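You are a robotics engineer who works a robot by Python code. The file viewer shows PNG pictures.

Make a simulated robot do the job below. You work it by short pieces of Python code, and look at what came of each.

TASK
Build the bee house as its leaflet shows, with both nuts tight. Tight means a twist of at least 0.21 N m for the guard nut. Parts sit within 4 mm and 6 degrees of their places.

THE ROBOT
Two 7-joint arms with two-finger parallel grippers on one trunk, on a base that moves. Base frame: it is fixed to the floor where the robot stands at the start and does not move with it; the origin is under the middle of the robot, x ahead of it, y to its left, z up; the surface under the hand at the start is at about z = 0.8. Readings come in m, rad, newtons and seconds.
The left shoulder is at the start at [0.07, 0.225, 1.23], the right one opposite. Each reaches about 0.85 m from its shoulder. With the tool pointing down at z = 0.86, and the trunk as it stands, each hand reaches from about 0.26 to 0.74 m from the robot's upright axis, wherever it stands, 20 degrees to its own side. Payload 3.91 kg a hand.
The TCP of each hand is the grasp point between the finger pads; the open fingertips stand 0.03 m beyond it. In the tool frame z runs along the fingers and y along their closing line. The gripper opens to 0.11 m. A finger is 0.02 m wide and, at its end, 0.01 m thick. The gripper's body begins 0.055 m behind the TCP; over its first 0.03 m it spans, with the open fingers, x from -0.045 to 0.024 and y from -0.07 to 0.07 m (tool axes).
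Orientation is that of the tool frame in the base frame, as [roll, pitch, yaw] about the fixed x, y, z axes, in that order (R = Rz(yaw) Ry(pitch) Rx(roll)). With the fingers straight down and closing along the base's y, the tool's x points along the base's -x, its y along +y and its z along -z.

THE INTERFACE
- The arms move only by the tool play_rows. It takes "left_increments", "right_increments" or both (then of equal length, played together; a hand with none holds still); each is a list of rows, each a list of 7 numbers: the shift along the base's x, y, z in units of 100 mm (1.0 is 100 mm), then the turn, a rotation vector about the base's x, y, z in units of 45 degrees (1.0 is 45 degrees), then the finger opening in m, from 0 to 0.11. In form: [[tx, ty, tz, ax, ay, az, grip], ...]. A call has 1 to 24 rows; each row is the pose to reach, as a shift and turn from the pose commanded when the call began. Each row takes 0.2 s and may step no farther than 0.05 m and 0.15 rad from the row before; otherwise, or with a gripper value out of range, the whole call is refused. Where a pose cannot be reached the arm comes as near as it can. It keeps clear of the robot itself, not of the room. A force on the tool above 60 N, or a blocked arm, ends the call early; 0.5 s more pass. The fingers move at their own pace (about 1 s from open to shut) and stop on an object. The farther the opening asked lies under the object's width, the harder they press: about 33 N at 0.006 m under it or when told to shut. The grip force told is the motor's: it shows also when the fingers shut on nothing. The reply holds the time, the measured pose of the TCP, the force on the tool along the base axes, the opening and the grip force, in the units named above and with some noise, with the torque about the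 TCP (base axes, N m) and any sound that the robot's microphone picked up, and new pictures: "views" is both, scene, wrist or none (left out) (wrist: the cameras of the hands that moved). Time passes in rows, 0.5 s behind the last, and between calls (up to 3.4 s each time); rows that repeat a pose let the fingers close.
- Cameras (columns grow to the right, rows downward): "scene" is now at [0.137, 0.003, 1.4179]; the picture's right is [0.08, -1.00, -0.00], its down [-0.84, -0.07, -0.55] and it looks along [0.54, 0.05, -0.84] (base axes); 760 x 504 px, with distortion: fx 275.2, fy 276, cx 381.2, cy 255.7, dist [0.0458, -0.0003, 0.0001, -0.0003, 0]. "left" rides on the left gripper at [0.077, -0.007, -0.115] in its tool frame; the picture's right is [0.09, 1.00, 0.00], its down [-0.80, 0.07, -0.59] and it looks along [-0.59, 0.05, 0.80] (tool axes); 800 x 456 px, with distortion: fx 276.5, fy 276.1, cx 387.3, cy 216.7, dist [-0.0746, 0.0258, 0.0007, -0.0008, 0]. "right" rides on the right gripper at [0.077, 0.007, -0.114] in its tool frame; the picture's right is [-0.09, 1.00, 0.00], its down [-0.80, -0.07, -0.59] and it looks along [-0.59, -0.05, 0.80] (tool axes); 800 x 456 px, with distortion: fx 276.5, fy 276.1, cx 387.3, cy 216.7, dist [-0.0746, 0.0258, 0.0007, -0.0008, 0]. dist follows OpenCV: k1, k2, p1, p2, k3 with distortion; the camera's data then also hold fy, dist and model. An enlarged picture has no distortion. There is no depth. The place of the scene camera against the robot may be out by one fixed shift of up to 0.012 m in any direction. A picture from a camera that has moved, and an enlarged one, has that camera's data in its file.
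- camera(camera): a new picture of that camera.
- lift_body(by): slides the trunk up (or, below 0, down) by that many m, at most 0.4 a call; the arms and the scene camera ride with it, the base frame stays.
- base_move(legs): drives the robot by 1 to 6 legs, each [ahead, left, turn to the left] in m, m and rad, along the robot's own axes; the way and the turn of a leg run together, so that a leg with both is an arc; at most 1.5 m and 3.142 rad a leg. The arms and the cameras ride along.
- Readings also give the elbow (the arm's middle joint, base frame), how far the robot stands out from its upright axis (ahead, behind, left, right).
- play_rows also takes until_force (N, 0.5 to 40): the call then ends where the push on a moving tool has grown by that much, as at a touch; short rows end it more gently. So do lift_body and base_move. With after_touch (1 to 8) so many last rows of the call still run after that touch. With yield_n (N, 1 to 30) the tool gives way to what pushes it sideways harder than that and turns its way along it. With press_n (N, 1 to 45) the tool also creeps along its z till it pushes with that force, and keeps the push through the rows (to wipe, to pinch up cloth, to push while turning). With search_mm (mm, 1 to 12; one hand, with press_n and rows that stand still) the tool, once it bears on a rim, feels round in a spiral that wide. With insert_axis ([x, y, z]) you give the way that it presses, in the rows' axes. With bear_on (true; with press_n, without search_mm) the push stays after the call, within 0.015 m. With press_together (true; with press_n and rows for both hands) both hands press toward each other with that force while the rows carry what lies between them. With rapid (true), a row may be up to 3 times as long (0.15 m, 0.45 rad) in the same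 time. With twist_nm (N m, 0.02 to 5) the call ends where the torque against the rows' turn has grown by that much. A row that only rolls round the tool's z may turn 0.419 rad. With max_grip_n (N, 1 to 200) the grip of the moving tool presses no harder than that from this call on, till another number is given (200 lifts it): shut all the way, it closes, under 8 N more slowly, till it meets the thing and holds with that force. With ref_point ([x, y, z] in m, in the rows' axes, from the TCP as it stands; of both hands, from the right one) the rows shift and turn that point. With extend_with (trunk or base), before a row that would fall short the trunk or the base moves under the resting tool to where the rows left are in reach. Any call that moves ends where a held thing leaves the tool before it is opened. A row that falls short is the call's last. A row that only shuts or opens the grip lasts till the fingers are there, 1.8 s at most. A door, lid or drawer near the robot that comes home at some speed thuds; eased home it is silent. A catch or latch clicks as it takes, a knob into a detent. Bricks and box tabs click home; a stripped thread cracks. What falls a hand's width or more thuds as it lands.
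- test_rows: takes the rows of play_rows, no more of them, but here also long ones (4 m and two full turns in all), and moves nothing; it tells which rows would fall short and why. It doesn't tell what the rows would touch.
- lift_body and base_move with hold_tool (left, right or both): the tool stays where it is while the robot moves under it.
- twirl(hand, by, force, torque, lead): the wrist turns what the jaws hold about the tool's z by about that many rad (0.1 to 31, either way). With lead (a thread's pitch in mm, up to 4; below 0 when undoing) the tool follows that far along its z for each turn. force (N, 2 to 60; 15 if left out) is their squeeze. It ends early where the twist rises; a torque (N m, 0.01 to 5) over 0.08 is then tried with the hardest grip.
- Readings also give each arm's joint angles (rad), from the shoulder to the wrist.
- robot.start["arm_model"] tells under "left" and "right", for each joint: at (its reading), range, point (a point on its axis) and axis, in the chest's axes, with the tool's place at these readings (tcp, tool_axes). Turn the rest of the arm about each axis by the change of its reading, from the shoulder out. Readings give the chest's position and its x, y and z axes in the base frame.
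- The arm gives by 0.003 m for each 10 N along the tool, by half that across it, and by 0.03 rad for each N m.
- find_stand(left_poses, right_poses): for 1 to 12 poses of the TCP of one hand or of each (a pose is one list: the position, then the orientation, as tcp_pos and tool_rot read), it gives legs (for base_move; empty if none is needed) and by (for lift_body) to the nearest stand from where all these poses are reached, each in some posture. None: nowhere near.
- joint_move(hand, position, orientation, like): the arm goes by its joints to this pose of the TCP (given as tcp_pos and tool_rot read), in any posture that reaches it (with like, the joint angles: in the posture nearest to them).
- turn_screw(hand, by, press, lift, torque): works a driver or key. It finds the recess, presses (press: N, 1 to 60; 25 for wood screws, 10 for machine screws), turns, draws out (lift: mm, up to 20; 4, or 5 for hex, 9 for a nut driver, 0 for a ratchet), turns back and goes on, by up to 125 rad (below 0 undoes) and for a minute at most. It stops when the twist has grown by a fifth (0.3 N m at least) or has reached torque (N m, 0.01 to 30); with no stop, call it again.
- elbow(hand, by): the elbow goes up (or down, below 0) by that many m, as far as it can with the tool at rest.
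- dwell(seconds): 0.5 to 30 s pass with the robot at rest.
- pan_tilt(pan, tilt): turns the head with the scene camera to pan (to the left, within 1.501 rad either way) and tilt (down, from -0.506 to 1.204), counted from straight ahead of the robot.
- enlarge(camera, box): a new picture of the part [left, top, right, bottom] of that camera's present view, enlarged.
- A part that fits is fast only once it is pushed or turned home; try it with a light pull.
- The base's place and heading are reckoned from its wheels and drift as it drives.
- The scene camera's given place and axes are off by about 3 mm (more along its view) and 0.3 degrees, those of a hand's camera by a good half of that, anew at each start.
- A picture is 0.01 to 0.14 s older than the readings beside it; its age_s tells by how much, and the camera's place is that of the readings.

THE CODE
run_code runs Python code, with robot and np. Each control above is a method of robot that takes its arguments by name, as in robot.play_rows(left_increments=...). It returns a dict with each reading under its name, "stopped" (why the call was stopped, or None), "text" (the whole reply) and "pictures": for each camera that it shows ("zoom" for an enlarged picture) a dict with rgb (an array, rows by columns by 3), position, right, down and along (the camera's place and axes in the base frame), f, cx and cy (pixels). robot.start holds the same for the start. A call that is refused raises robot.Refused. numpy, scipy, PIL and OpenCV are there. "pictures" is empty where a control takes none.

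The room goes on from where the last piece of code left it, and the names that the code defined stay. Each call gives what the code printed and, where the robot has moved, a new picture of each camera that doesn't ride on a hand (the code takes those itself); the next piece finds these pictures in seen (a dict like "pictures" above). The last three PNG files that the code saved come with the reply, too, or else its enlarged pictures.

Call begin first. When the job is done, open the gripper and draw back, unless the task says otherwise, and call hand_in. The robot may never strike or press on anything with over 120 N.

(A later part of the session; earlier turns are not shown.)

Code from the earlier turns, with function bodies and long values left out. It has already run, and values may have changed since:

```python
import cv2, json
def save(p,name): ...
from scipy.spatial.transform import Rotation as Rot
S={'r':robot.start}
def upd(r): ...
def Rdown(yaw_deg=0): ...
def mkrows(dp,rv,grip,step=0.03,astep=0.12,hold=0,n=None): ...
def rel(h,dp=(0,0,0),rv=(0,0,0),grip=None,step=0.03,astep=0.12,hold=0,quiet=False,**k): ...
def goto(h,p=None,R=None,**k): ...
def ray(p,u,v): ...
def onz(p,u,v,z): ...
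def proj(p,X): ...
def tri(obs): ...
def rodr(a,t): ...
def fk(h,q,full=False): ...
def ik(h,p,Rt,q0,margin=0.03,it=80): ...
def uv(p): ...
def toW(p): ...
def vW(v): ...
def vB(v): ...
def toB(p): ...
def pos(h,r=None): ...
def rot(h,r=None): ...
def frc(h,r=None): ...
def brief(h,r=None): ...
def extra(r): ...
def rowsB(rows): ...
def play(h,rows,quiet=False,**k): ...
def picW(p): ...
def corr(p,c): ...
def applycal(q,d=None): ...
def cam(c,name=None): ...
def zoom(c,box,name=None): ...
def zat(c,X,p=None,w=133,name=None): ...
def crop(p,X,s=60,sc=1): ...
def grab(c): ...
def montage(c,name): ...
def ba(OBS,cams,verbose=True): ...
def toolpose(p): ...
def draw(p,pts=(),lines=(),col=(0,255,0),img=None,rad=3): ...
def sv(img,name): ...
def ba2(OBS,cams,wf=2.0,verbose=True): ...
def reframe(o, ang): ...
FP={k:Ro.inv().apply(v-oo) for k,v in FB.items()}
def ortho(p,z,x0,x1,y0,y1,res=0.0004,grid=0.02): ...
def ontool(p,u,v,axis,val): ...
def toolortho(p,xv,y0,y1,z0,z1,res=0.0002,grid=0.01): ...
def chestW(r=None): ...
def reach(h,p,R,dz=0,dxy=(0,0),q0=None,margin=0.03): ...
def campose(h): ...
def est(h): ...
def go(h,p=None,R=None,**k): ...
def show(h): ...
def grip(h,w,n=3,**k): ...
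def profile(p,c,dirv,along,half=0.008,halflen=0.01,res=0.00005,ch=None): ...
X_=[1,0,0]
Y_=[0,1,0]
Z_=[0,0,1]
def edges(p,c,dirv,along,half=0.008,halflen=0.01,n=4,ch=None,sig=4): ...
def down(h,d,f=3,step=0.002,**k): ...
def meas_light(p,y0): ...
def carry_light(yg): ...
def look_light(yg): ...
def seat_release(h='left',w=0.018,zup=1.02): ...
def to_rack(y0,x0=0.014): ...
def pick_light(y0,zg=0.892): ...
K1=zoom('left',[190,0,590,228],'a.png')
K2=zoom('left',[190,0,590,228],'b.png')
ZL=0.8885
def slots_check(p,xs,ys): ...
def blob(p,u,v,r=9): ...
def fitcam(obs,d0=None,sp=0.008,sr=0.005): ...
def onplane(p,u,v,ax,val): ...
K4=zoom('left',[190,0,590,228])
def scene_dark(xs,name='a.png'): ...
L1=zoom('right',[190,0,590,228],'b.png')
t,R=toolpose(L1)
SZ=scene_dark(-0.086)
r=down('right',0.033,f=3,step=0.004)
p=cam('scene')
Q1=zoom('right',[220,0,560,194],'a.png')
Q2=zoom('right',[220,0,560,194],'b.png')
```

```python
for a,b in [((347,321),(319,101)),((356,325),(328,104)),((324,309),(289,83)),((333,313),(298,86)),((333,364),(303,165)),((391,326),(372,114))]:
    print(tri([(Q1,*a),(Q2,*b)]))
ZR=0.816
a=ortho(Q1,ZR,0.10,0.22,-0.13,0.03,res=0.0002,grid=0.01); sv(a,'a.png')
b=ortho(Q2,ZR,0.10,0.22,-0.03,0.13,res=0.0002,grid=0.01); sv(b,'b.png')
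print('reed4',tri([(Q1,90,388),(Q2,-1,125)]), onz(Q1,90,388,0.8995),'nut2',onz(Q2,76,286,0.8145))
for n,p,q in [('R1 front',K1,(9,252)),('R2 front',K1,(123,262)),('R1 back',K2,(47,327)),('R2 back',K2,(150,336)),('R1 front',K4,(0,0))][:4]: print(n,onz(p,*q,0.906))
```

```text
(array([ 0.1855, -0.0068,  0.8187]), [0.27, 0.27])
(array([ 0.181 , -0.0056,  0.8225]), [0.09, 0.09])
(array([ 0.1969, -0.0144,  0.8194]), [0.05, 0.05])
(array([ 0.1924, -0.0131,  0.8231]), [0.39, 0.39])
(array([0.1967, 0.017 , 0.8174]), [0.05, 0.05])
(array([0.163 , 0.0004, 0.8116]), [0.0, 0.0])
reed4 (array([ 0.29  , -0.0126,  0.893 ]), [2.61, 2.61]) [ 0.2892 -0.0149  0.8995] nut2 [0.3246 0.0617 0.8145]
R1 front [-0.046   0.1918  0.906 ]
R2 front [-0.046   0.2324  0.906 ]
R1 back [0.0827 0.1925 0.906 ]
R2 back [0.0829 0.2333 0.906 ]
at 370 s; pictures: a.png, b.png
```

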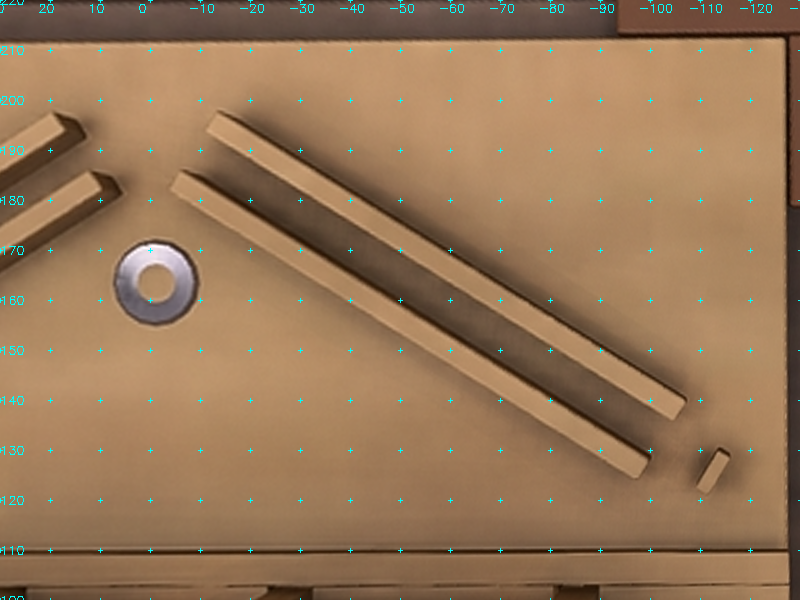

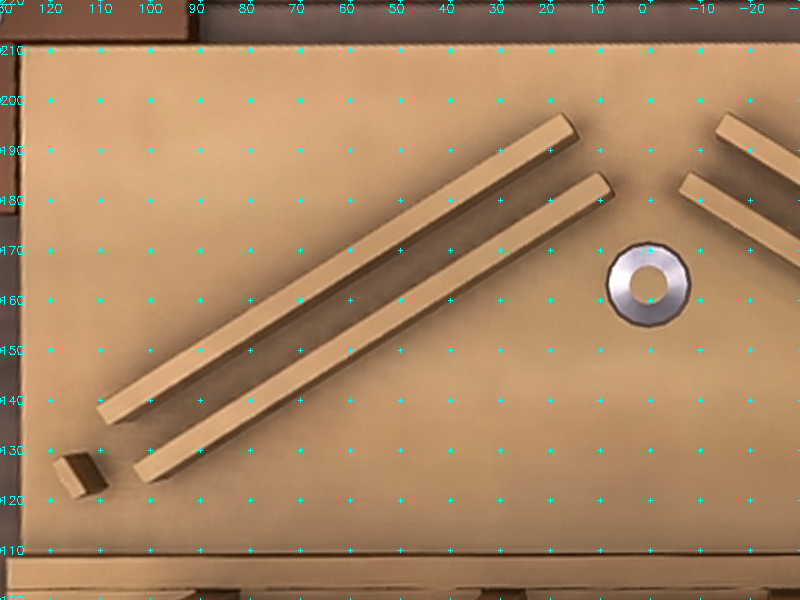

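```python
ZR=0.820
def chan(p,s,ang=31.5,c0=None):
    a=np.radians(ang); u=np.array([np.sin(a),-s*np.cos(a),0]); n=np.array([np.cos(a),s*np.sin(a),0])   # u: towards the apex, n: outwards
    c0=np.array([0.1605,s*0.057,ZR]) if c0 is None else c0
    for l in (-0.04,0,0.04):
        print(s,l,[(round(e[0]-c0@n*1000,2),e[1]) for e in edges(p,c0+l*u,n,u,half=0.012,halflen=0.006,n=7)])
    print(' stop',[(round(e[0]-c0@u*1000,2),e[1]) for e in edges(p,c0-0.066*u,u,n,half=0.007,halflen=0.002,n=4)])
    for k in (-0.0068,0.0068): print(' rail ends',[(round(e[0]-c0@u*1000,2),e[1]) for e in edges(p,c0-0.054*u+k*n,u,n,half=0.005,halflen=0.001,n=2)],[(round(e[0]-c0@u*1000,2),e[1]) for e in edges(p,c0+0.054*u+k*n,u,n,half=0.005,halflen=0.001,n=2)])
chan(Q1,-1); chan(Q2,1)
a=ortho(Q1,ZR,0.11,0.21,-0.13,0.03,res=0.0002,grid=0.01); sv(a,'a.png')
b=ortho(Q2,ZR,0.11,0.21,-0.03,0.13,res=0.0002,grid=0.01); sv(b,'b.png')
```

```text
-1 -0.04 [(np.float64(-9.5), 67), (np.float64(-4.85), -119), (np.float64(-3.75), 46), (np.float64(4.15), 96), (np.float64(4.95), -10), (np.float64(8.85), -130), (np.float64(9.65), 57)]
-1 0 [(np.float64(-9.35), 58), (np.float64(-4.7), -109), (np.float64(-3.55), 33), (np.float64(4.35), 85), (np.float64(5.2), -11), (np.float64(9.0), -111), (np.float64(9.9), 37)]
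-1 0.04 [(np.float64(-9.1), 54), (np.float64(-4.5), -113), (np.float64(-3.35), 30), (np.float64(4.55), 105), (np.float64(5.45), -15), (np.float64(9.2), -120), (np.float64(10.1), 43)]
 stop [(np.float64(-66.8), 70), (np.float64(-64.1), -120), (np.float64(-63.4), 19), (np.float64(-61.6), 14)]
 rail ends [(np.float64(-54.05), -10), (np.float64(-53.35), 79)] [(np.float64(55.3), -34), (np.float64(56.1), 7)]
 rail ends [(np.float64(-54.15), -10), (np.float64(-53.45), 76)] [(np.float64(55.15), -27), (np.float64(55.95), 8)]
1 -0.04 [(np.float64(-10.55), -44), (np.float64(-9.1), 129), (np.float64(-4.6), -102), (np.float64(2.7), -23), (np.float64(4.6), 133), (np.float64(5.55), -11), (np.float64(9.05), -89)]
1 0 [(np.float64(-11.55), -11), (np.float64(-10.05), -49), (np.float64(-8.6), 117), (np.float64(-4.05), -95), (np.float64(3.2), -33), (np.float64(5.1), 129), (np.float64(9.55), -67)]
1 0.04 [(np.float64(-11.3), -10), (np.float64(-9.55), -41), (np.float64(-8.1), 108), (np.float64(-3.5), -95), (np.float64(3.7), -27), (np.float64(5.6), 127), (np.float64(10.15), -72)]
 stop [(np.float64(-69.4), 29), (np.float64(-66.4), -120), (np.float64(-61.9), 60), (np.float64(-59.75), 11)]
 rail ends [(np.float64(-56.7), -5), (np.float64(-55.75), 51)] [(np.float64(53.1), -124), (np.float64(53.8), 44)]
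 rail ends [(np.float64(-56.75), -6), (np.float64(-55.85), 54)] [(np.float64(52.95), -137), (np.float64(53.6), 62)]
at 370 s; pictures: a.png, b.png
```

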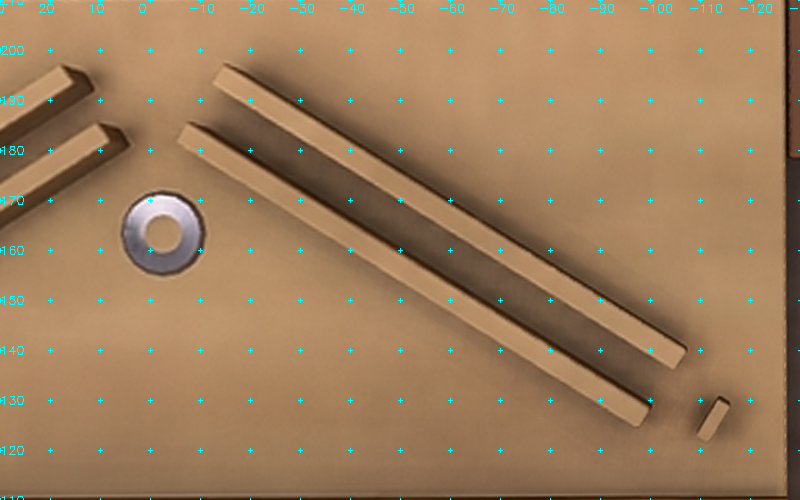

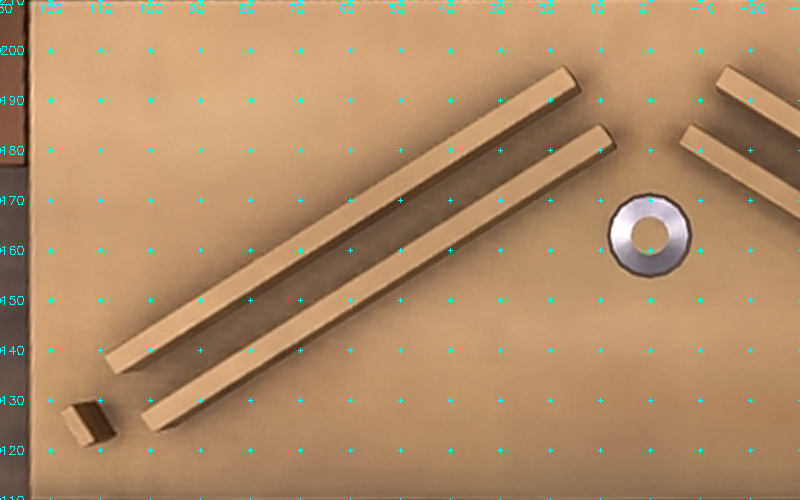

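```python
go('right',[0.05,-0.28,1.06],Rdown(40),quiet=True)
for dz in (0,-0.05,-0.1,-0.15):
    s=''
    for p_,yw in [([0.1605,0.0573,0.924],-58),([0.1605,0.0573,1.07],-58),([0.1605,-0.0573,0.924],-122),([0.1605,-0.0573,1.07],-122),([0.018,0.192,0.914],0),([0.018,0.192,1.07],0)]:
        q0=np.array(S['r']['left_joint angles']); q0[6]=2.6+np.radians(yw)
        s+=' %d'%(reach('left',p_,Rdown(yw),dz,q0=q0)[1]*1000)
    print(dz,s)
p=cam('scene'); LZ=zoom('scene',[300,170,460,290],'a.png')
print('leaflet foot',onz(cam('scene'),354,275,0.80), onz(Q2,378,408,0.80))
print(tri([(cam('scene'),356,184),(applycal(corr(robot.start['pictures']['scene'],'scene')),385,79)]))
```

```text
0  0 0 33 1 0 0
-0.05  0 0 22 0 0 0
-0.1  0 0 9 0 0 0
-0.15  0 0 1 0 0 0
leaflet foot [0.1839 0.1583 0.8   ] [0.1763 0.153  0.8   ]
(array([0.3502, 0.1554, 1.0554]), [0.73, 0.73])
at 373 s; pictures: scene, a.png
```

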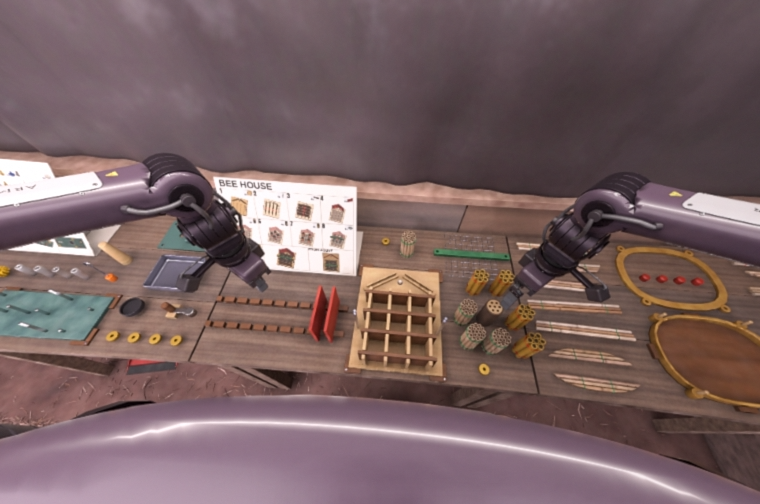

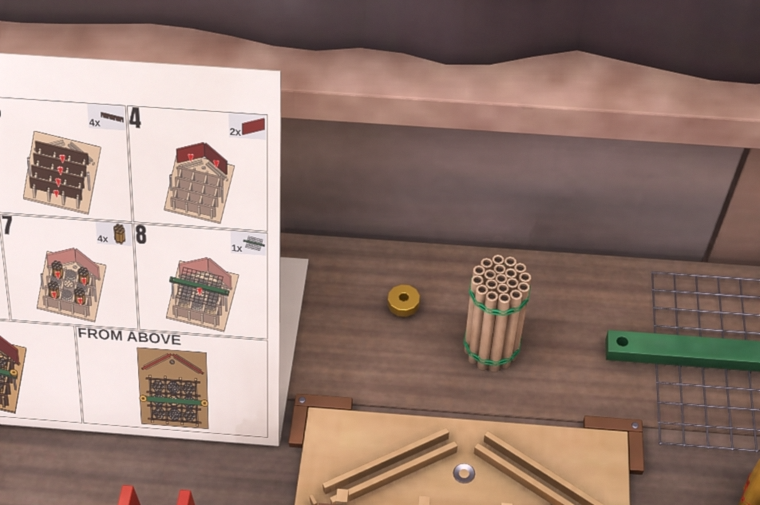

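```python
go('left',[0.018,0.2325,1.05],Rdown(0),grip=0.026,quiet=True)
go('left',[0.018,0.2325,0.96],Rdown(0),hold=2); show('left')
U1=zoom('left',[190,0,590,228],'a.png')
zr=0.906; RED=[1,-0.5,-0.5]
def meas_red(p,y0,z=zr):
    for x in (-0.035,0.0,0.03): print(x,edges(p,[x,y0,z],Y_,X_,n=3))
    print('front',edges(p,[-0.046,y0,z],X_,Y_,halflen=0.002,n=3),'back',edges(p,[0.083,y0,z],X_,Y_,halflen=0.002,n=3,ch=RED))
meas_red(U1,0.2325); meas_red(U1,0.192)
```

```text
left t=376.7 p [0.0162 0.2319 0.9614] rpy [-0.4  0.1  0.2] F [-0.2 -0.   0.3] T [-0.    0.02  0.  ] w 0.026 g 0.1 stop None
   cam-pose [0.0157 0.2317 0.9624] [-0.11  0.1  -0.01]
-0.035 [(227.75, 42), (229.05, 44), (236.85, -30)]
0.0 [(227.65, 25), (229.1, 21), (236.9, -10)]
0.03 [(227.95, -7), (229.25, 14), (236.45, 13)]
front [(-52.7, 21), (-47.4, -18), (-46.8, 15)] back [(75.4, 0), (76.5, 0), (89.5, 0)]
-0.035 [(188.45, 38), (195.6, -29), (197.95, -2)]
0.0 [(188.35, 24), (195.6, -18), (199.45, -5)]
0.03 [(188.8, 7), (195.75, -10), (197.7, -4)]
front [(-48.7, 12), (-47.45, -16), (-46.8, 18)] back [(77.55, 0), (78.3, 0), (79.95, 0)]
at 377 s; pictures: scene, a.png
```

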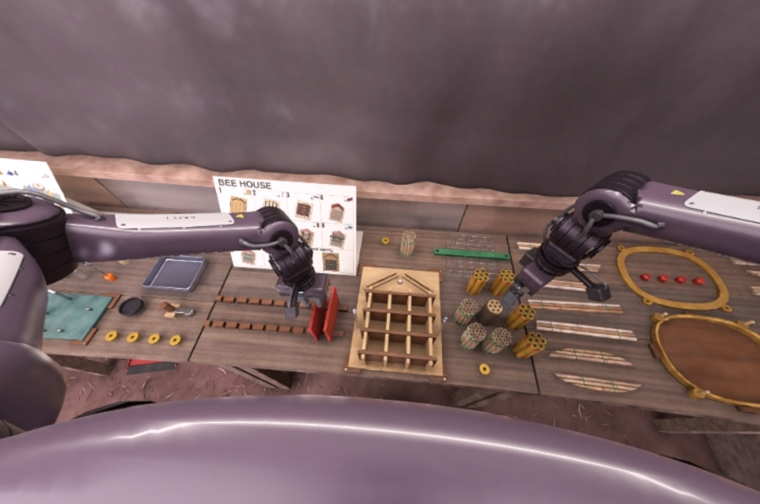

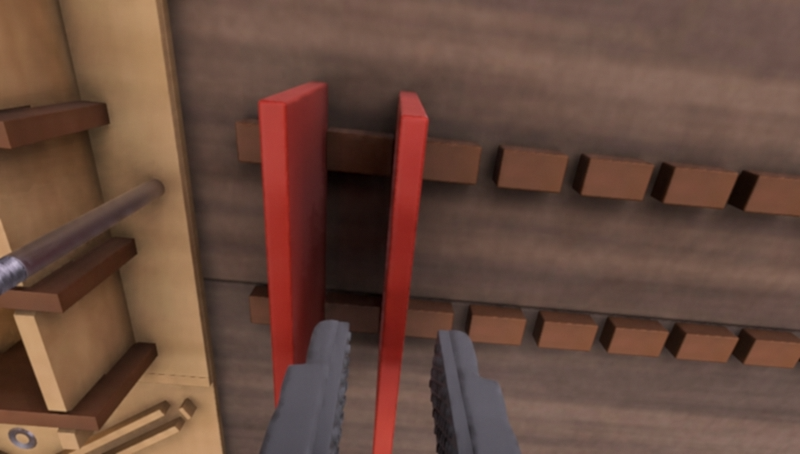

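```python
rel('left',[0.0016,0.0013,0.914-0.962],step=0.012,hold=1); show('left')
grip('left',0.0); show('left')
rel('left',[0,0,0.03],step=0.008)
go('left',[0.017,0.233,1.09],quiet=True)
go('left',[0.08,0.15,1.09],Rdown(-58),quiet=True)
go('left',[0.1605,0.0573,1.09],Rdown(-58),quiet=True)
go('left',[0.1605,0.0573,0.99],Rdown(-58),quiet=True)
go('left',[0.1605,0.0573,0.944],Rdown(-58),step=0.015,hold=2); show('left')
U2=zoom('left',[240,0,540,171],'a.png')
zoom('left',[190,0,590,228],'b.png');
```

```text
left t=378.2 p [0.0186 0.2328 0.9134] rpy [-0.4  0.2  0.2] F [0.2 0.1 0. ] T [-0.02 -0.01  0.02] w 0.026 g 0.1 stop None
   cam-pose [0.0168 0.2334 0.9117] [-0.02  0.18  0.06]
left t=379.5 p [0.02   0.2348 0.9128] rpy [-0.4  0.2  0.2] F [ 0.1  0.  -0.1] T [-0.02  0.   -0.04] w 0.0072 g 33.1 stop None
   cam-pose [0.0175 0.2344 0.9133] [-0.13  0.24 -0.01]
left t=380.8 p [0.0173 0.2337 0.9432] rpy [-0.4  0.2  0.2] F [-0.4  0.8 -0.3] T [-0.   -0.06 -0.01] w 0.0072 g 33.1 stop None
left t=382.1 p [0.0215 0.234  1.0417] rpy [-0.5  0.1  0.2] F [0.8 0.5 0.4] T [0.07 0.01 0.01] w 0.0001 g 25.8 stop stopped in row 5 (left hand): the held thing left the tool; the commanded pose is now the measured one
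  >> stopped in row 5 (left hand): the held thing left the tool; the commanded pose is now the measured one
left t=389.2 p [0.1616 0.0579 0.9452] rpy [ -0.1   0.2 -58. ] F [-0.5  0.2  1. ] T [ 0.02  0.04 -0.02] w 0.0001 g 25.9 stop None
   cam-pose [0.1593 0.0582 0.945 ] [  0.1    0.23 -57.88]
at 389 s; pictures: scene, a.png, b.png
```

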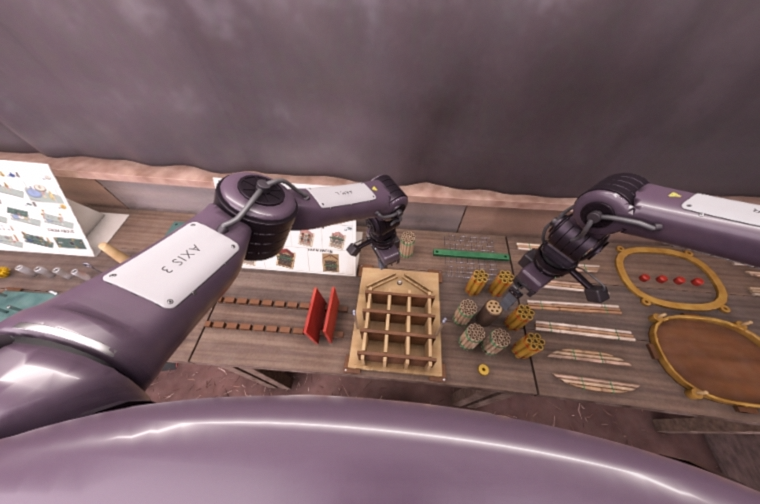

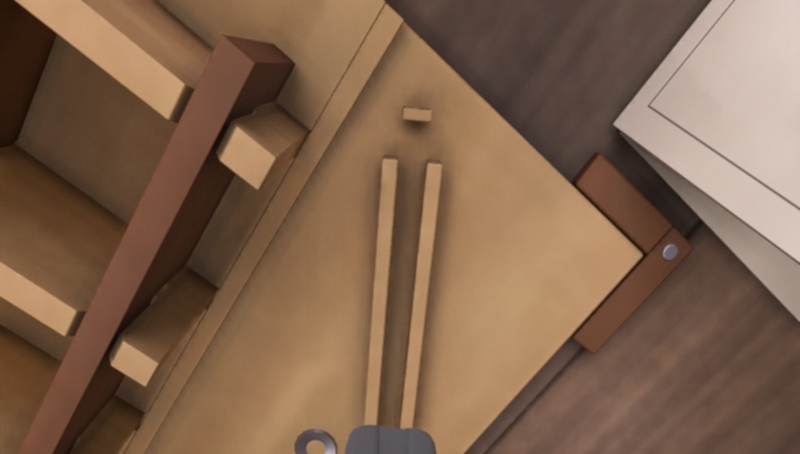

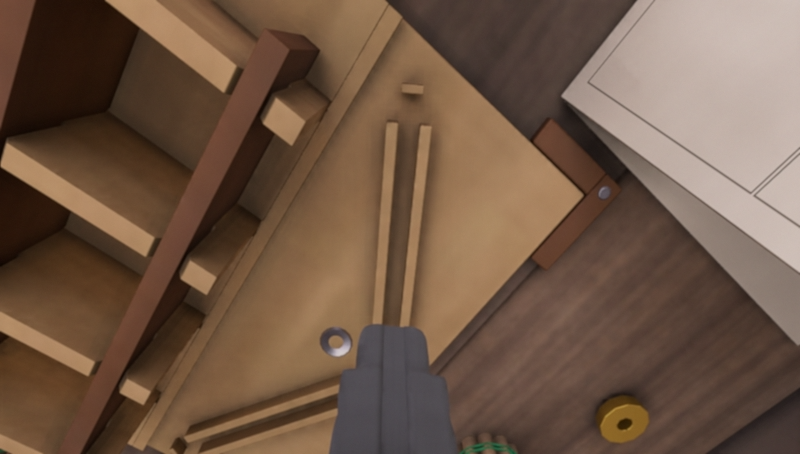

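```python
class Stop(Exception): pass
_play=play
def play(h,rows,quiet=False,**k):
    r=_play(h,rows,quiet=quiet,**k)
    if r['stopped'] and not ('as was asked' in r['stopped'] or 'twist' in r['stopped'] or 'search_mm' in k): raise Stop(r['stopped'])
    return r
go('left',[0.1605,0.0573,1.04],quiet=True,grip=0.06)
go('left',[0.01,0.29,1.04],Rdown(0),hold=2)
V1=zoom('left',[190,0,590,228],'a.png')
go('left',[0.02,0.30,1.02],Rdown(-90),grip=0.11,hold=2)
V2=zoom('left',[190,0,590,228],'b.png')
p=cam('scene'); zat('scene',[0.02,0.22,0.85],p,w=126,name='c.png');
```

```text
left t=394.0 p [0.0117 0.2909 1.0398] rpy [-0.4 -0.3  0. ] F [-0.1 -0.  -0.1] T [-0.    0.01  0.01] w 0.0602 g 0.1 stop None
left t=397.5 p [0.0206 0.2995 1.0212] rpy [ -0.3  -0.3 -89.8] F [0.2 0.  1. ] T [0.04 0.01 0.  ] w 0.1098 g 0.1 stop None
at 397 s; pictures: scene, a.png, b.png, c.png
```

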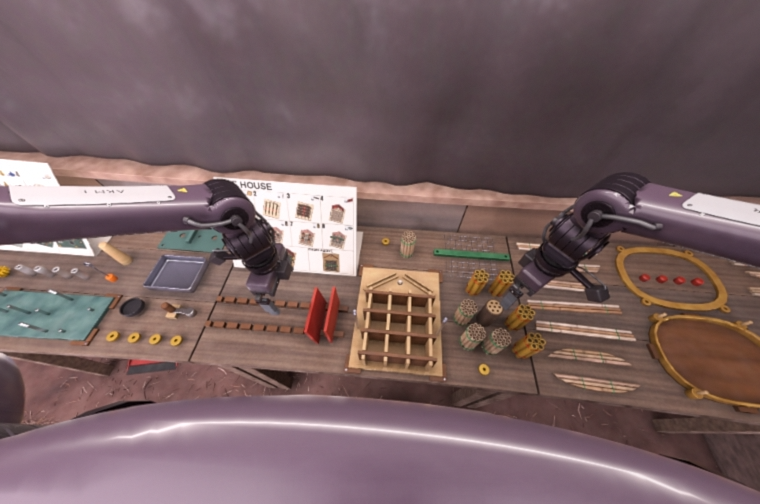

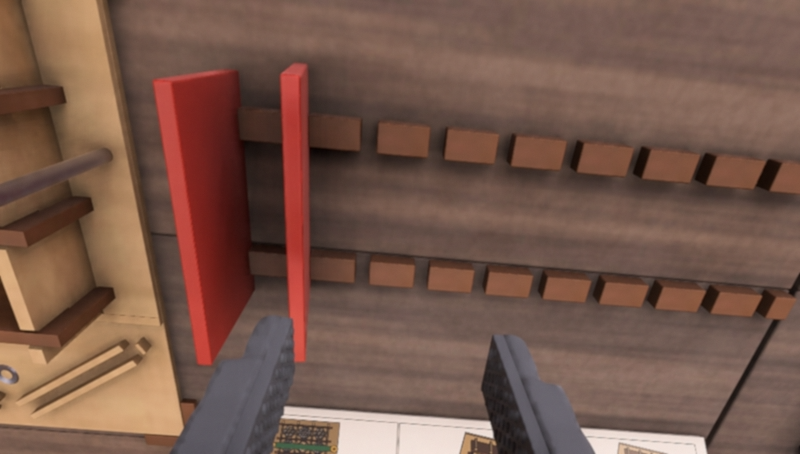

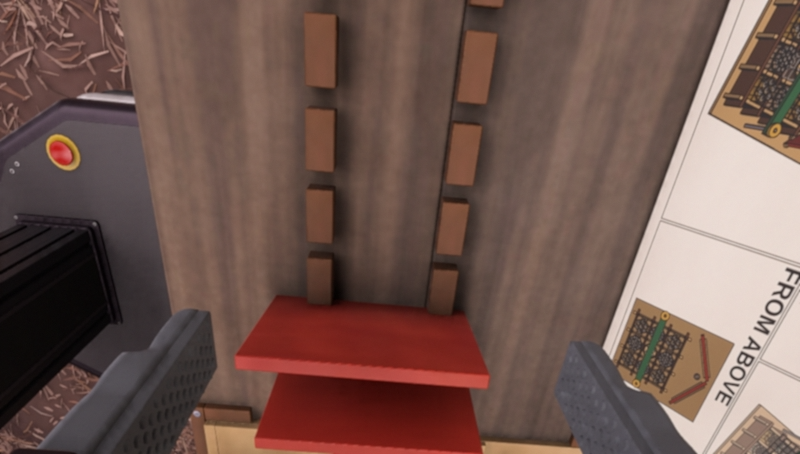

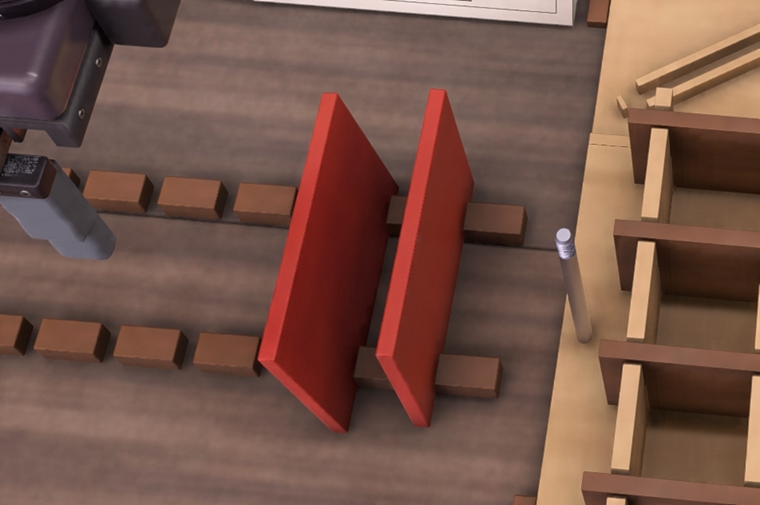

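```python
for a,b in [((300,75),(235,356)),((281,75),(238,367)),((305,361),(489,378)),((308,65),(276,296)),((173,82),(255,439))]: print(tri([(V1,*a),(V2,*b)]))
```

```text
(array([-0.0553,  0.2481,  0.9092]), [0.13, 0.13])
(array([-0.0548,  0.2405,  0.907 ]), [0.18, 0.18])
(array([0.0717, 0.2481, 0.9102]), [0.66, 0.66])
(array([-0.0554,  0.2367,  0.8025]), [0.11, 0.11])
(array([-0.0487,  0.1985,  0.911 ]), [0.33, 0.33])
at 397 s; pictures: none, as the robot has not moved
```

```python
Rt=Rot.from_euler('x',-6.1,degrees=True)*Rdown(0); up=np.array([0,np.sin(np.radians(6.1)),np.cos(np.radians(6.1))])
g=np.array([0.0087,0.2434,0.900])
go('left',[0.0087,0.26,1.02],Rdown(0),grip=0.026,quiet=True)
go('left',g+0.06*up,Rt,hold=2); show('left')
U1=zoom('left',[190,0,590,228],'a.png')
for x in (-0.04,0.0): print(x,edges(U1,[x,0.2443,0.908],Y_,X_,n=3))
print('front',edges(U1,[-0.055,0.2443,0.908],X_,Y_,halflen=0.002,n=3))
r=go('left',g,Rt,step=0.005,until_force=4); show('left')
grip('left',0.0,n=5); show('left')
rel('left',[0,0,0.002],[np.radians(6.1),0,0],astep=0.02,ref_point=list(-0.1*up),hold=2); show('left')
rel('left',[0,0,0.025],step=0.004,hold=5)
U2=zoom('left',[190,0,590,228],'b.png')
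```

```text
left t=401.9 p [0.009  0.25   0.9589] rpy [-6.5  0.3  0.1] F [-0.5 -0.2 -0.2] T [-0.02 -0.01  0.  ] w 0.0253 g 0.0 stop None
   cam-pose [0.0082 0.2505 0.9585] [-6.01  0.36  0.14]
-0.04 [(239.55, 50), (240.4, 40), (248.1, -36)]
0.0 [(239.6, 29), (240.65, 15), (248.35, -12)]
front [(-59.85, 20), (-54.75, -9), (-54.15, 13)]
left t=405.0 p [0.0095 0.2435 0.9007] rpy [-6.3  0.   0.1] F [-0.1  0.3  0.8] T [-0.03 -0.03  0.  ] w 0.0253 g 0.2 stop None
   cam-pose [0.0076 0.242  0.9005] [-6.06 -0.02 -0.03]
left t=406.5 p [0.0096 0.2435 0.9011] rpy [-6.2  0.1  0.1] F [-0.   0.5  0.2] T [0.04 0.02 0.06] w 0.0073 g 33.1 stop None
   cam-pose [0.0088 0.2429 0.8999] [-5.81  0.13  0.02]
left t=408.2 p [0.0099 0.2329 0.9028] rpy [-0.2  0.1 -0. ] F [-0.3  2.1 -0.3] T [0.12 0.06 0.09] w 0.0073 g 32.7 stop None
   cam-pose [0.0084 0.2328 0.9021] [0.07 0.07 0.01]
left t=410.7 p [0.01   0.2315 0.9273] rpy [-0.4 -0.1 -0. ] F [-0.  -0.3 -0.3] T [-0.03 -0.01 -0.02] w 0.0073 g 33.3 stop None
at 411 s; pictures: scene, a.png, b.png
```

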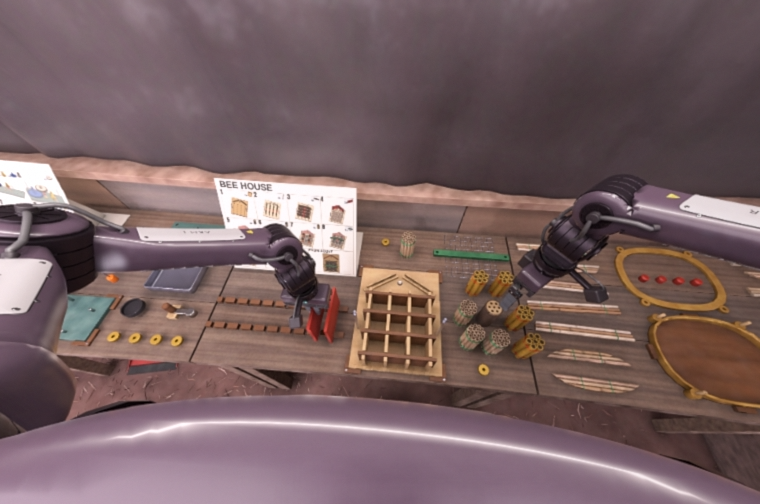

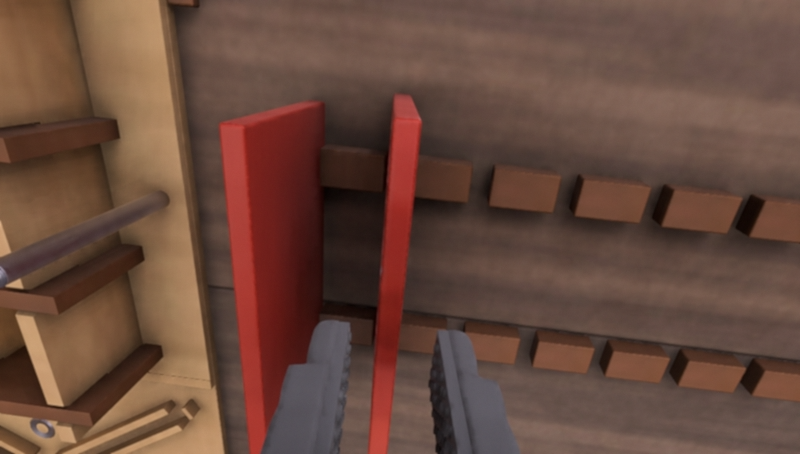

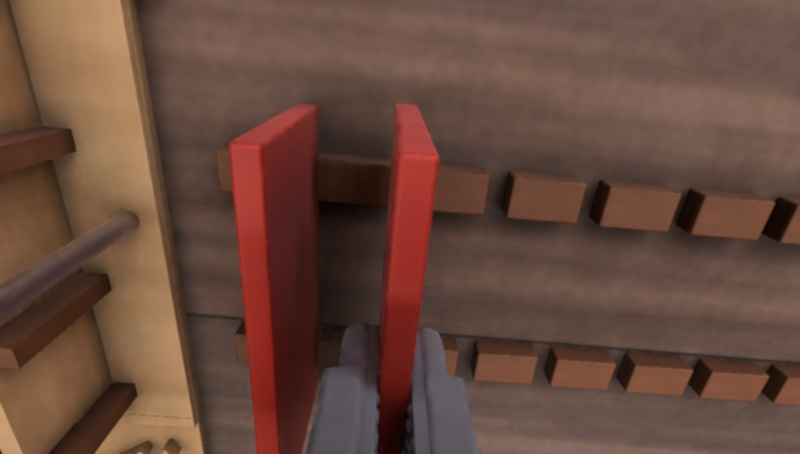

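```python
go('left',[0.01,0.233,1.025],step=0.012); 
U3=zoom('left',[190,0,590,228]); print('slip check',np.abs(U3['rgb'][140:170,395:440].astype(int)-U2['rgb'][140:170,395:440]).mean())
go('left',[0.10,0.20,1.025],Rdown(-20),step=0.015,quiet=True)
go('left',[0.1605,0.0573,1.025],Rdown(-58),step=0.015,quiet=True)
go('left',[0.1605,0.0573,0.931],Rdown(-58),step=0.015,hold=2); show('left')
U4=zoom('left',[300,0,500,114],'a.png')
zoom('left',[190,0,590,228],'b.png');
```

```text
left t=412.9 p [0.0107 0.2328 1.0249] rpy [-0.4 -0.1 -0. ] F [ 0.5  0.9 -1.1] T [ 0.01 -0.03  0.02] w 0.0073 g 33.2 stop None
slip check 8.579753086419753
left t=421.0 p [0.16   0.0575 0.9305] rpy [ -0.4  -0.1 -57.9] F [ 0.8  0.8 -0.7] T [-0.03 -0.04 -0.01] w 0.0073 g 32.7 stop None
   cam-pose [0.1594 0.0576 0.9315] [ -0.08  -0.09 -58.03]
at 421 s; pictures: scene, a.png, b.png
```

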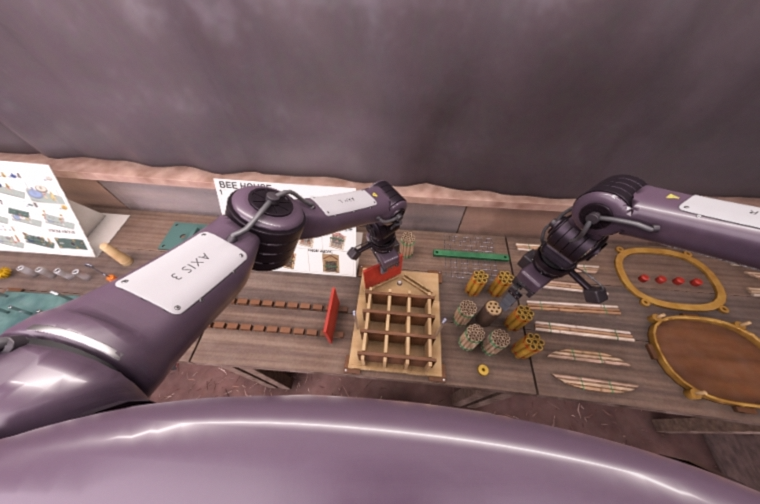

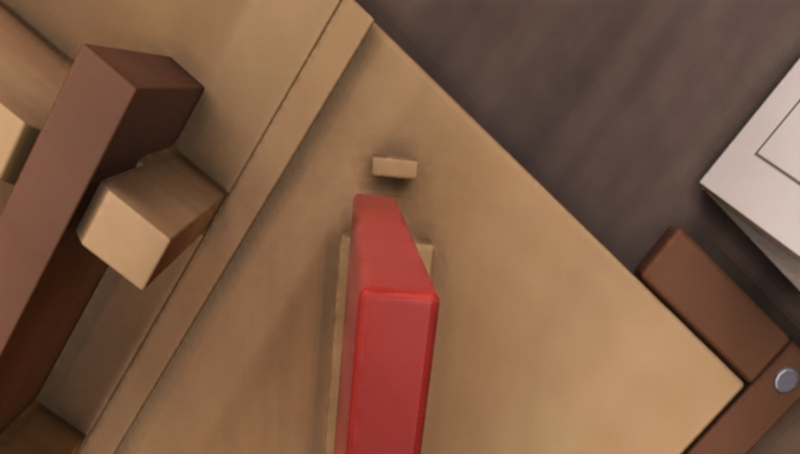

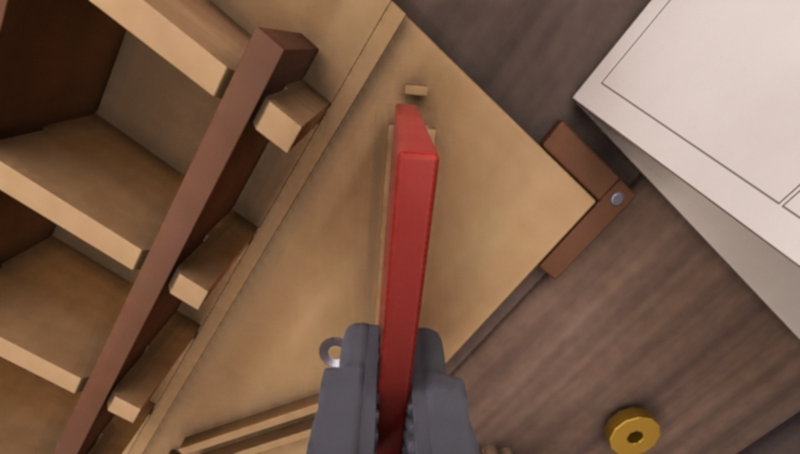

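```python
def chax(s):
    a=np.radians(32); return np.array([np.sin(a),-s*np.cos(a),0]), np.array([np.cos(a),s*np.sin(a),0]), np.array([0.1605,s*0.0573,0])
u,n,c0=chax(1)
def cc(X): return np.array([(X-c0)@u,(X-c0)@n])*1000
t,R=toolpose(U4); print('tool',cc(t))
for nm,q,z in [('foot',(355,195),t[2]-0.1005),('foot',(395,197),t[2]-0.1005),('top',(360,291),t[2]+0.008),('top',(438,296),t[2]+0.008),('stop',(372,175),ZR),('stop',(416,179),ZR),('rail',(341,235),ZR),('rail',(432,240),ZR)]:
    print(nm,cc(onz(U4,*q,z)))
U5=zoom('left',[190,0,590,228])
for l in (-0.045,-0.01,0.02):
    print(l,[(round(float(e[0]-c0@n*1000),2),e[1]) for e in edges(U5,c0+[0,0,ZR]+l*u,n,u,half=0.014,halflen=0.005,n=4)])
print('rivet',onz(U5,331,353,0.811))
```

```text
tool [-0.8671 -0.8057]
foot [-62.8294  -4.8222]
foot [-63.1562   2.4712]
top [-62.6918  -4.3218]
top [-62.9211   3.1993]
stop [-65.5365  -1.8323]
stop [-65.6287   6.5522]
rail [-55.2259  -6.8819]
rail [-55.9347  10.9284]
-0.045 [(-7.0, 18), (-5.3, -14), (12.15, -15), (13.6, 17)]
-0.01 [(-7.05, 13), (-5.35, -21), (12.2, -21), (13.6, 34)]
0.02 [(-5.35, -25), (-2.8, -17), (12.2, -17), (13.55, 24)]
rivet [0.1625 0.001  0.811 ]
at 421 s; pictures: 703_zoom.png
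```

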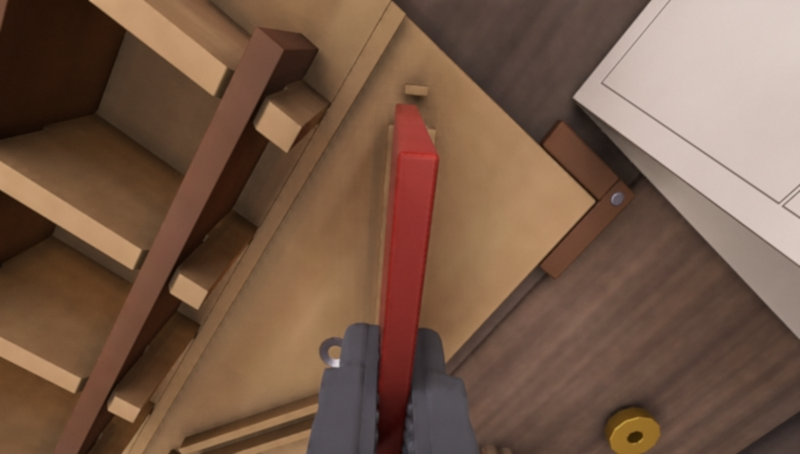

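```python
rel('left',0.0033*n-0.001*u+[0,0,-0.006],hold=2); show('left')
U4=zoom('left',[300,0,500,114],'a.png')
t,R=toolpose(U4)
print('foot',cc(onz(U4,355,195,t[2]-0.1005)),cc(onz(U4,395,197,t[2]-0.1005)))
for l in (-0.052,): print(l,[(round(float(e[0]-c0@n*1000),2),e[1]) for e in edges(U4,c0+[0,0,ZR]+l*u,n,u,half=0.014,halflen=0.002,n=4)])
print('stop',[(round(float(e[0]-c0@n*1000),2),e[1]) for e in edges(U4,c0+[0,0,ZR]-0.067*u,n,u,half=0.010,halflen=0.0007,n=3)])
down('left',0.018,f=4,step=0.001)
zoom('left',[300,0,500,114],'b.png');
```

```text
left t=421.7 p [0.1625 0.06   0.9252] rpy [ -0.4  -0.1 -57.9] F [-0.2 -0.1 -1.4] T [0.   0.   0.01] w 0.0073 g 32.4 stop None
   cam-pose [0.1608 0.0597 0.9256] [ -0.12  -0.07 -57.91]
foot [-63.8732  -2.7135] [-64.2164   4.5798]
-0.052 [(-9.3, -14), (-8.25, 41), (-3.7, -42), (-3.0, 70)]
stop [(-4.15, -20), (-3.25, 53), (5.1, -44)]
left t=425.9 p [0.1637 0.0599 0.9077] rpy [ -0.7  -0.1 -57.9] F [-1.2  0.3 -0.6] T [0.03 0.08 0.03] w 0.0073 g 32.7 stop stopped in row 18 (left hand): the force on the tool changed by as much as was asked; the commanded pose now lies on the row's line, as far along as the tool got
  >> stopped in row 18 (left hand): the force on the tool changed by as much as was asked; the commanded pose now lies on the row's line, as far along as the tool got
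   cam-pose [0.1619 0.0596 0.9094] [ -0.3   -0.02 -57.92]
at 426 s; pictures: scene, a.png, b.png
```

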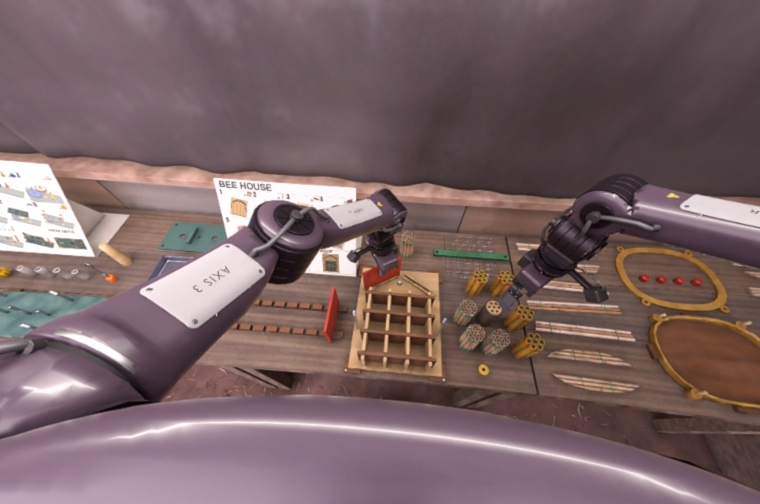

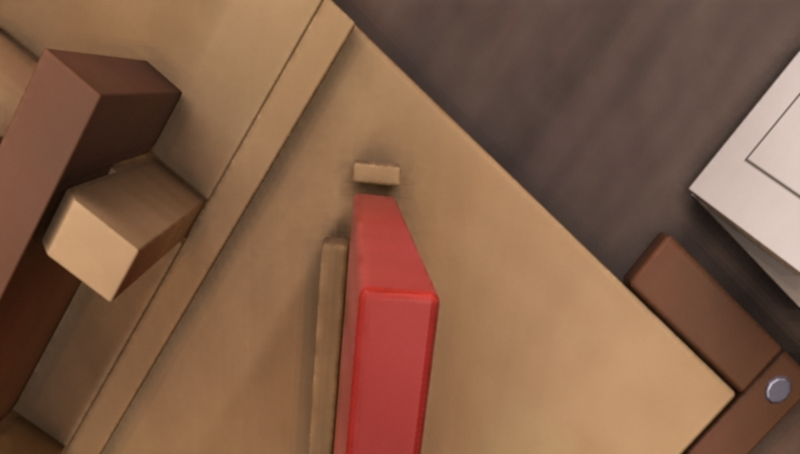

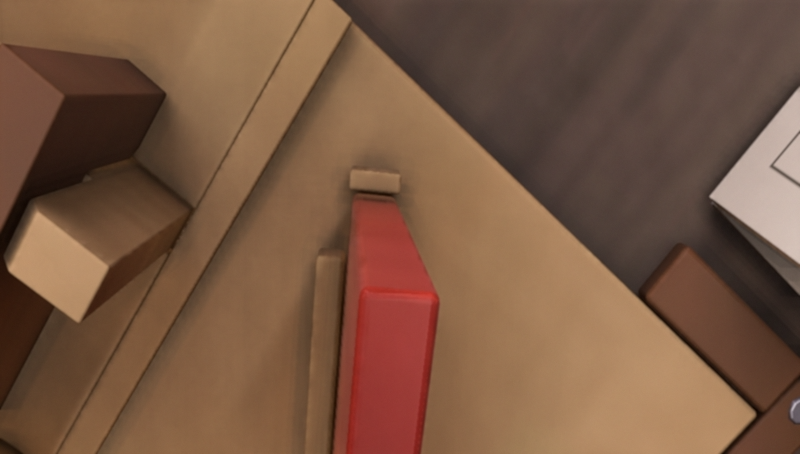

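```python
rel('left',[0,0,0.0006],hold=1,quiet=True)
rel('left',-0.0025*u,step=0.0005,until_force=2); show('left')
zoom('left',[300,0,500,114],'a.png');
rel('left',[0,0,-0.0025],step=0.001,hold=3); show('left')
rel('left',[0,0,0.0015],hold=1,quiet=True)
grip('left',0.02)
rel('left',[0,0,0.045],step=0.008,quiet=True)
go('left',[0.16,0.06,1.02],quiet=True)
zoom('left',[240,0,540,171],'b.png');
p=cam('scene'); zat('scene',[0.16,0.03,0.86],p,w=126,name='c.png');
```

```text
left t=428.1 p [0.1629 0.0608 0.9118] rpy [ -0.6  -0.2 -57.7] F [-0.3 -1.6 -0.9] T [-0.13  0.02  0.02] w 0.0073 g 32.4 stop None
   cam-pose [0.1617 0.0605 0.9111] [ -0.36  -0.37 -57.9 ]
left t=429.4 p [0.163  0.0618 0.9091] rpy [ -0.7  -0.5 -57.9] F [ 1.3 -3.4  1.3] T [-0.21 -0.01  0.02] w 0.0073 g 32.9 stop None
   cam-pose [0.1611 0.0621 0.9093] [ -0.26  -0.48 -57.81]
left t=431.2 p [0.1606 0.063  0.9106] rpy [ -0.7  -0.1 -58.4] F [-0.4 -0.3  0.3] T [-0.    0.02 -0.01] w 0.0203 g 0.1 stop None
at 435 s; pictures: scene, a.png, b.png, c.png
```

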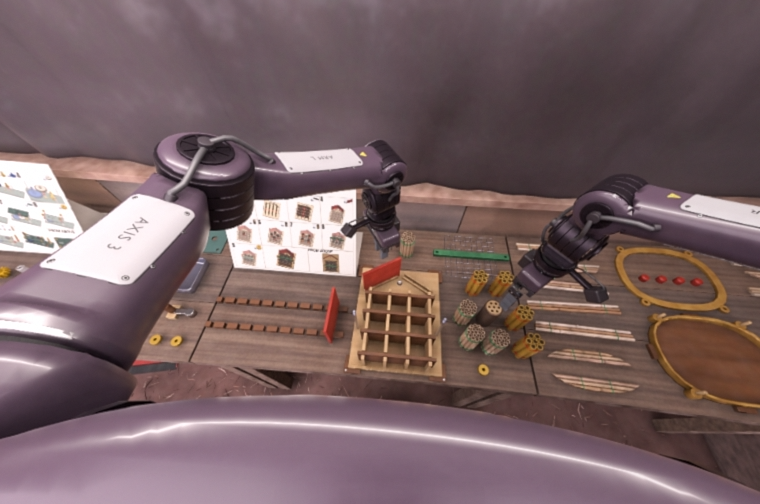

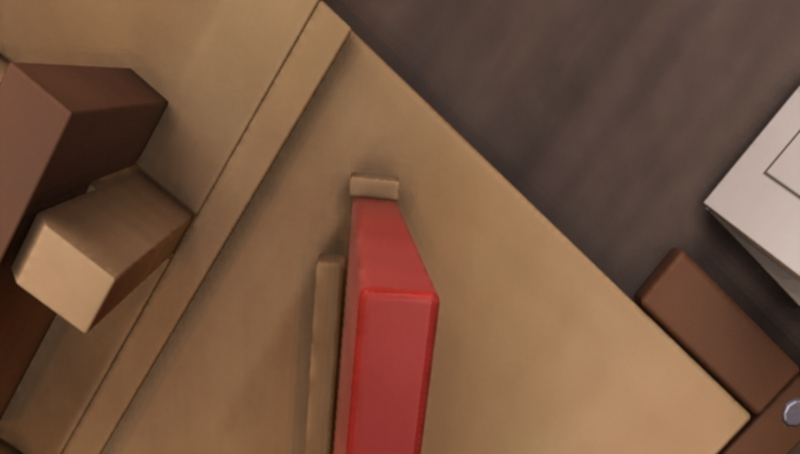

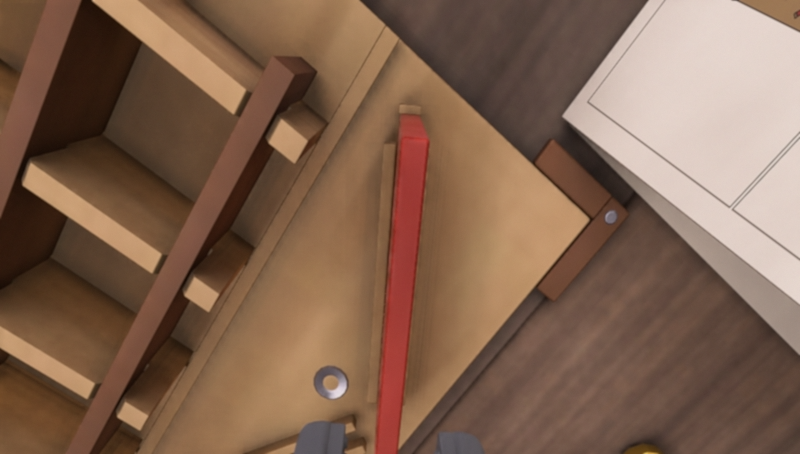

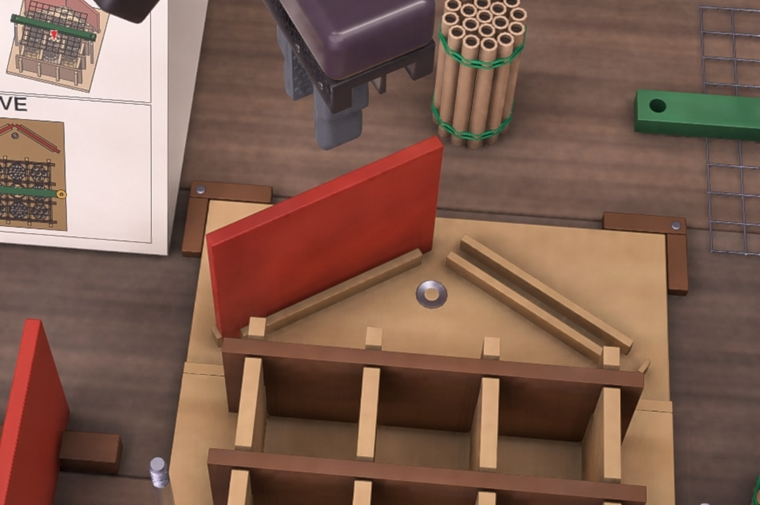

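```python
go('left',[0.03,0.30,1.08],Rdown(-30),quiet=True)
go('left',[0.02,0.45,1.10],Rdown(-30),quiet=True)
for dz in (0,-0.04,-0.08):
    s=''
    for p_,yw in [([0.017,0.192,0.90],180),([0.017,0.192,1.03],180),([0.017,0.192,0.90],0),([0.017,0.192,1.03],0),([0.1605,-0.0573,0.91],58),([0.1605,-0.0573,1.05],58),([0.1,0.1,1.05],120)]:
        q0=np.array(S['r']['right_joint angles']); q0[6]=2.6-np.radians(yw)
        s+=' %d'%(reach('right',p_,Rdown(yw),dz,q0=q0)[1]*1000)
    print(dz,s)
for z in (0.2,0.3,0.4): print('column front',onz(L1,650,142,z))
```

```text
0  4 0 4 0 0 0 0
-0.04  0 0 0 0 0 0 0
-0.08  2 0 2 0 0 0 0
column front [-0.4764  0.1116  0.2   ]
column front [-0.4338  0.0963  0.3   ]
column front [-0.3913  0.081   0.4   ]
at 440 s; pictures: scene
```

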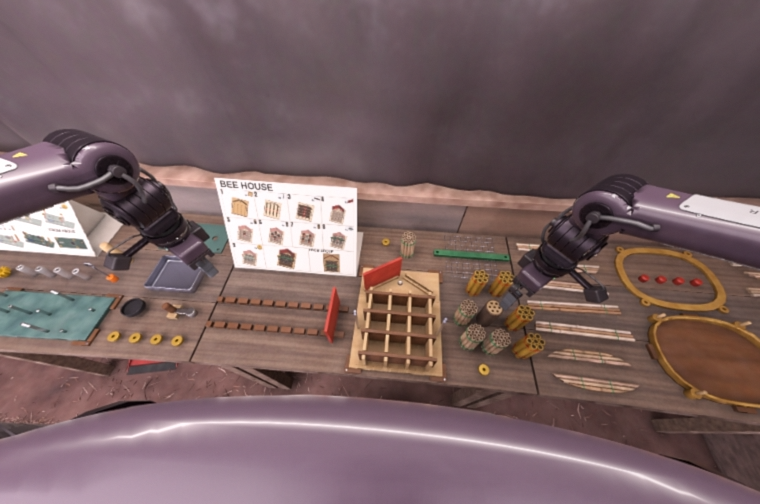

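```python
def marks(c,keys,r=12):
    p=cam(c); out={}; ims=[]
    for k in keys:
        z=zat(c,FP[k],p,w=126 if c=='scene' else 133)
        u_,v_=proj(z,FP[k])[0]; b=blob(z,u_,v_,r); b=blob(z,*b,r)
        out[k]=onz(z,*b,FP[k][2]); im,(u0,v0)=crop(z,FP[k],50); cv2.drawMarker(im,(int(round(b[0]-u0)),int(round(b[1]-v0))),(0,255,0),cv2.MARKER_CROSS,7,1); ims.append(im)
    return out,np.hstack(ims)
def rigid(A,B):
    A=np.array(A)[:,:2]; B=np.array(B)[:,:2]; a=A-A.mean(0); b=B-B.mean(0)
    th=np.arctan2((a[:,0]*b[:,1]-a[:,1]*b[:,0]).sum(),(a*b).sum()); Rm=Rot.from_euler('z',th).as_matrix()[:2,:2]
    t=B.mean(0)-Rm@A.mean(0); print('rigid',t*1000,np.degrees(th),'res',((A@Rm.T+t-B)*1000).round(1).tolist()); return t,th
ks=['FL','FR','BL','BR']
m0,i0=marks('scene',ks); rigid([FP[k] for k in ks],[m0[k] for k in ks])
r=upd(robot.base_move(legs=[[0.08,0,0]])); extra(r); print(r['stopped'],r['robot x, y, heading'],chestW()[0])
upd(robot.dwell(seconds=1))
m1,i1=marks('scene',ks); rigid([FP[k] for k in ks],[m1[k] for k in ks])
sv(np.vstack([i0,i1]),'a.png')
```

```text
rigid [ 0.0758 -0.0305] 0.08153495964570878 res [[-0.6, -0.4], [-0.5, 0.5], [0.5, -0.3], [0.6, 0.2]]
None [0.2262, 0.0893, -0.238] [-0.3069  0.0195  1.4461]
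rigid [-2.2441  0.2733] -0.04057516412866547 res [[1.6, 0.0], [2.0, 0.1], [-1.9, -0.3], [-1.8, 0.2]]
at 443 s; pictures: scene, a.png
```

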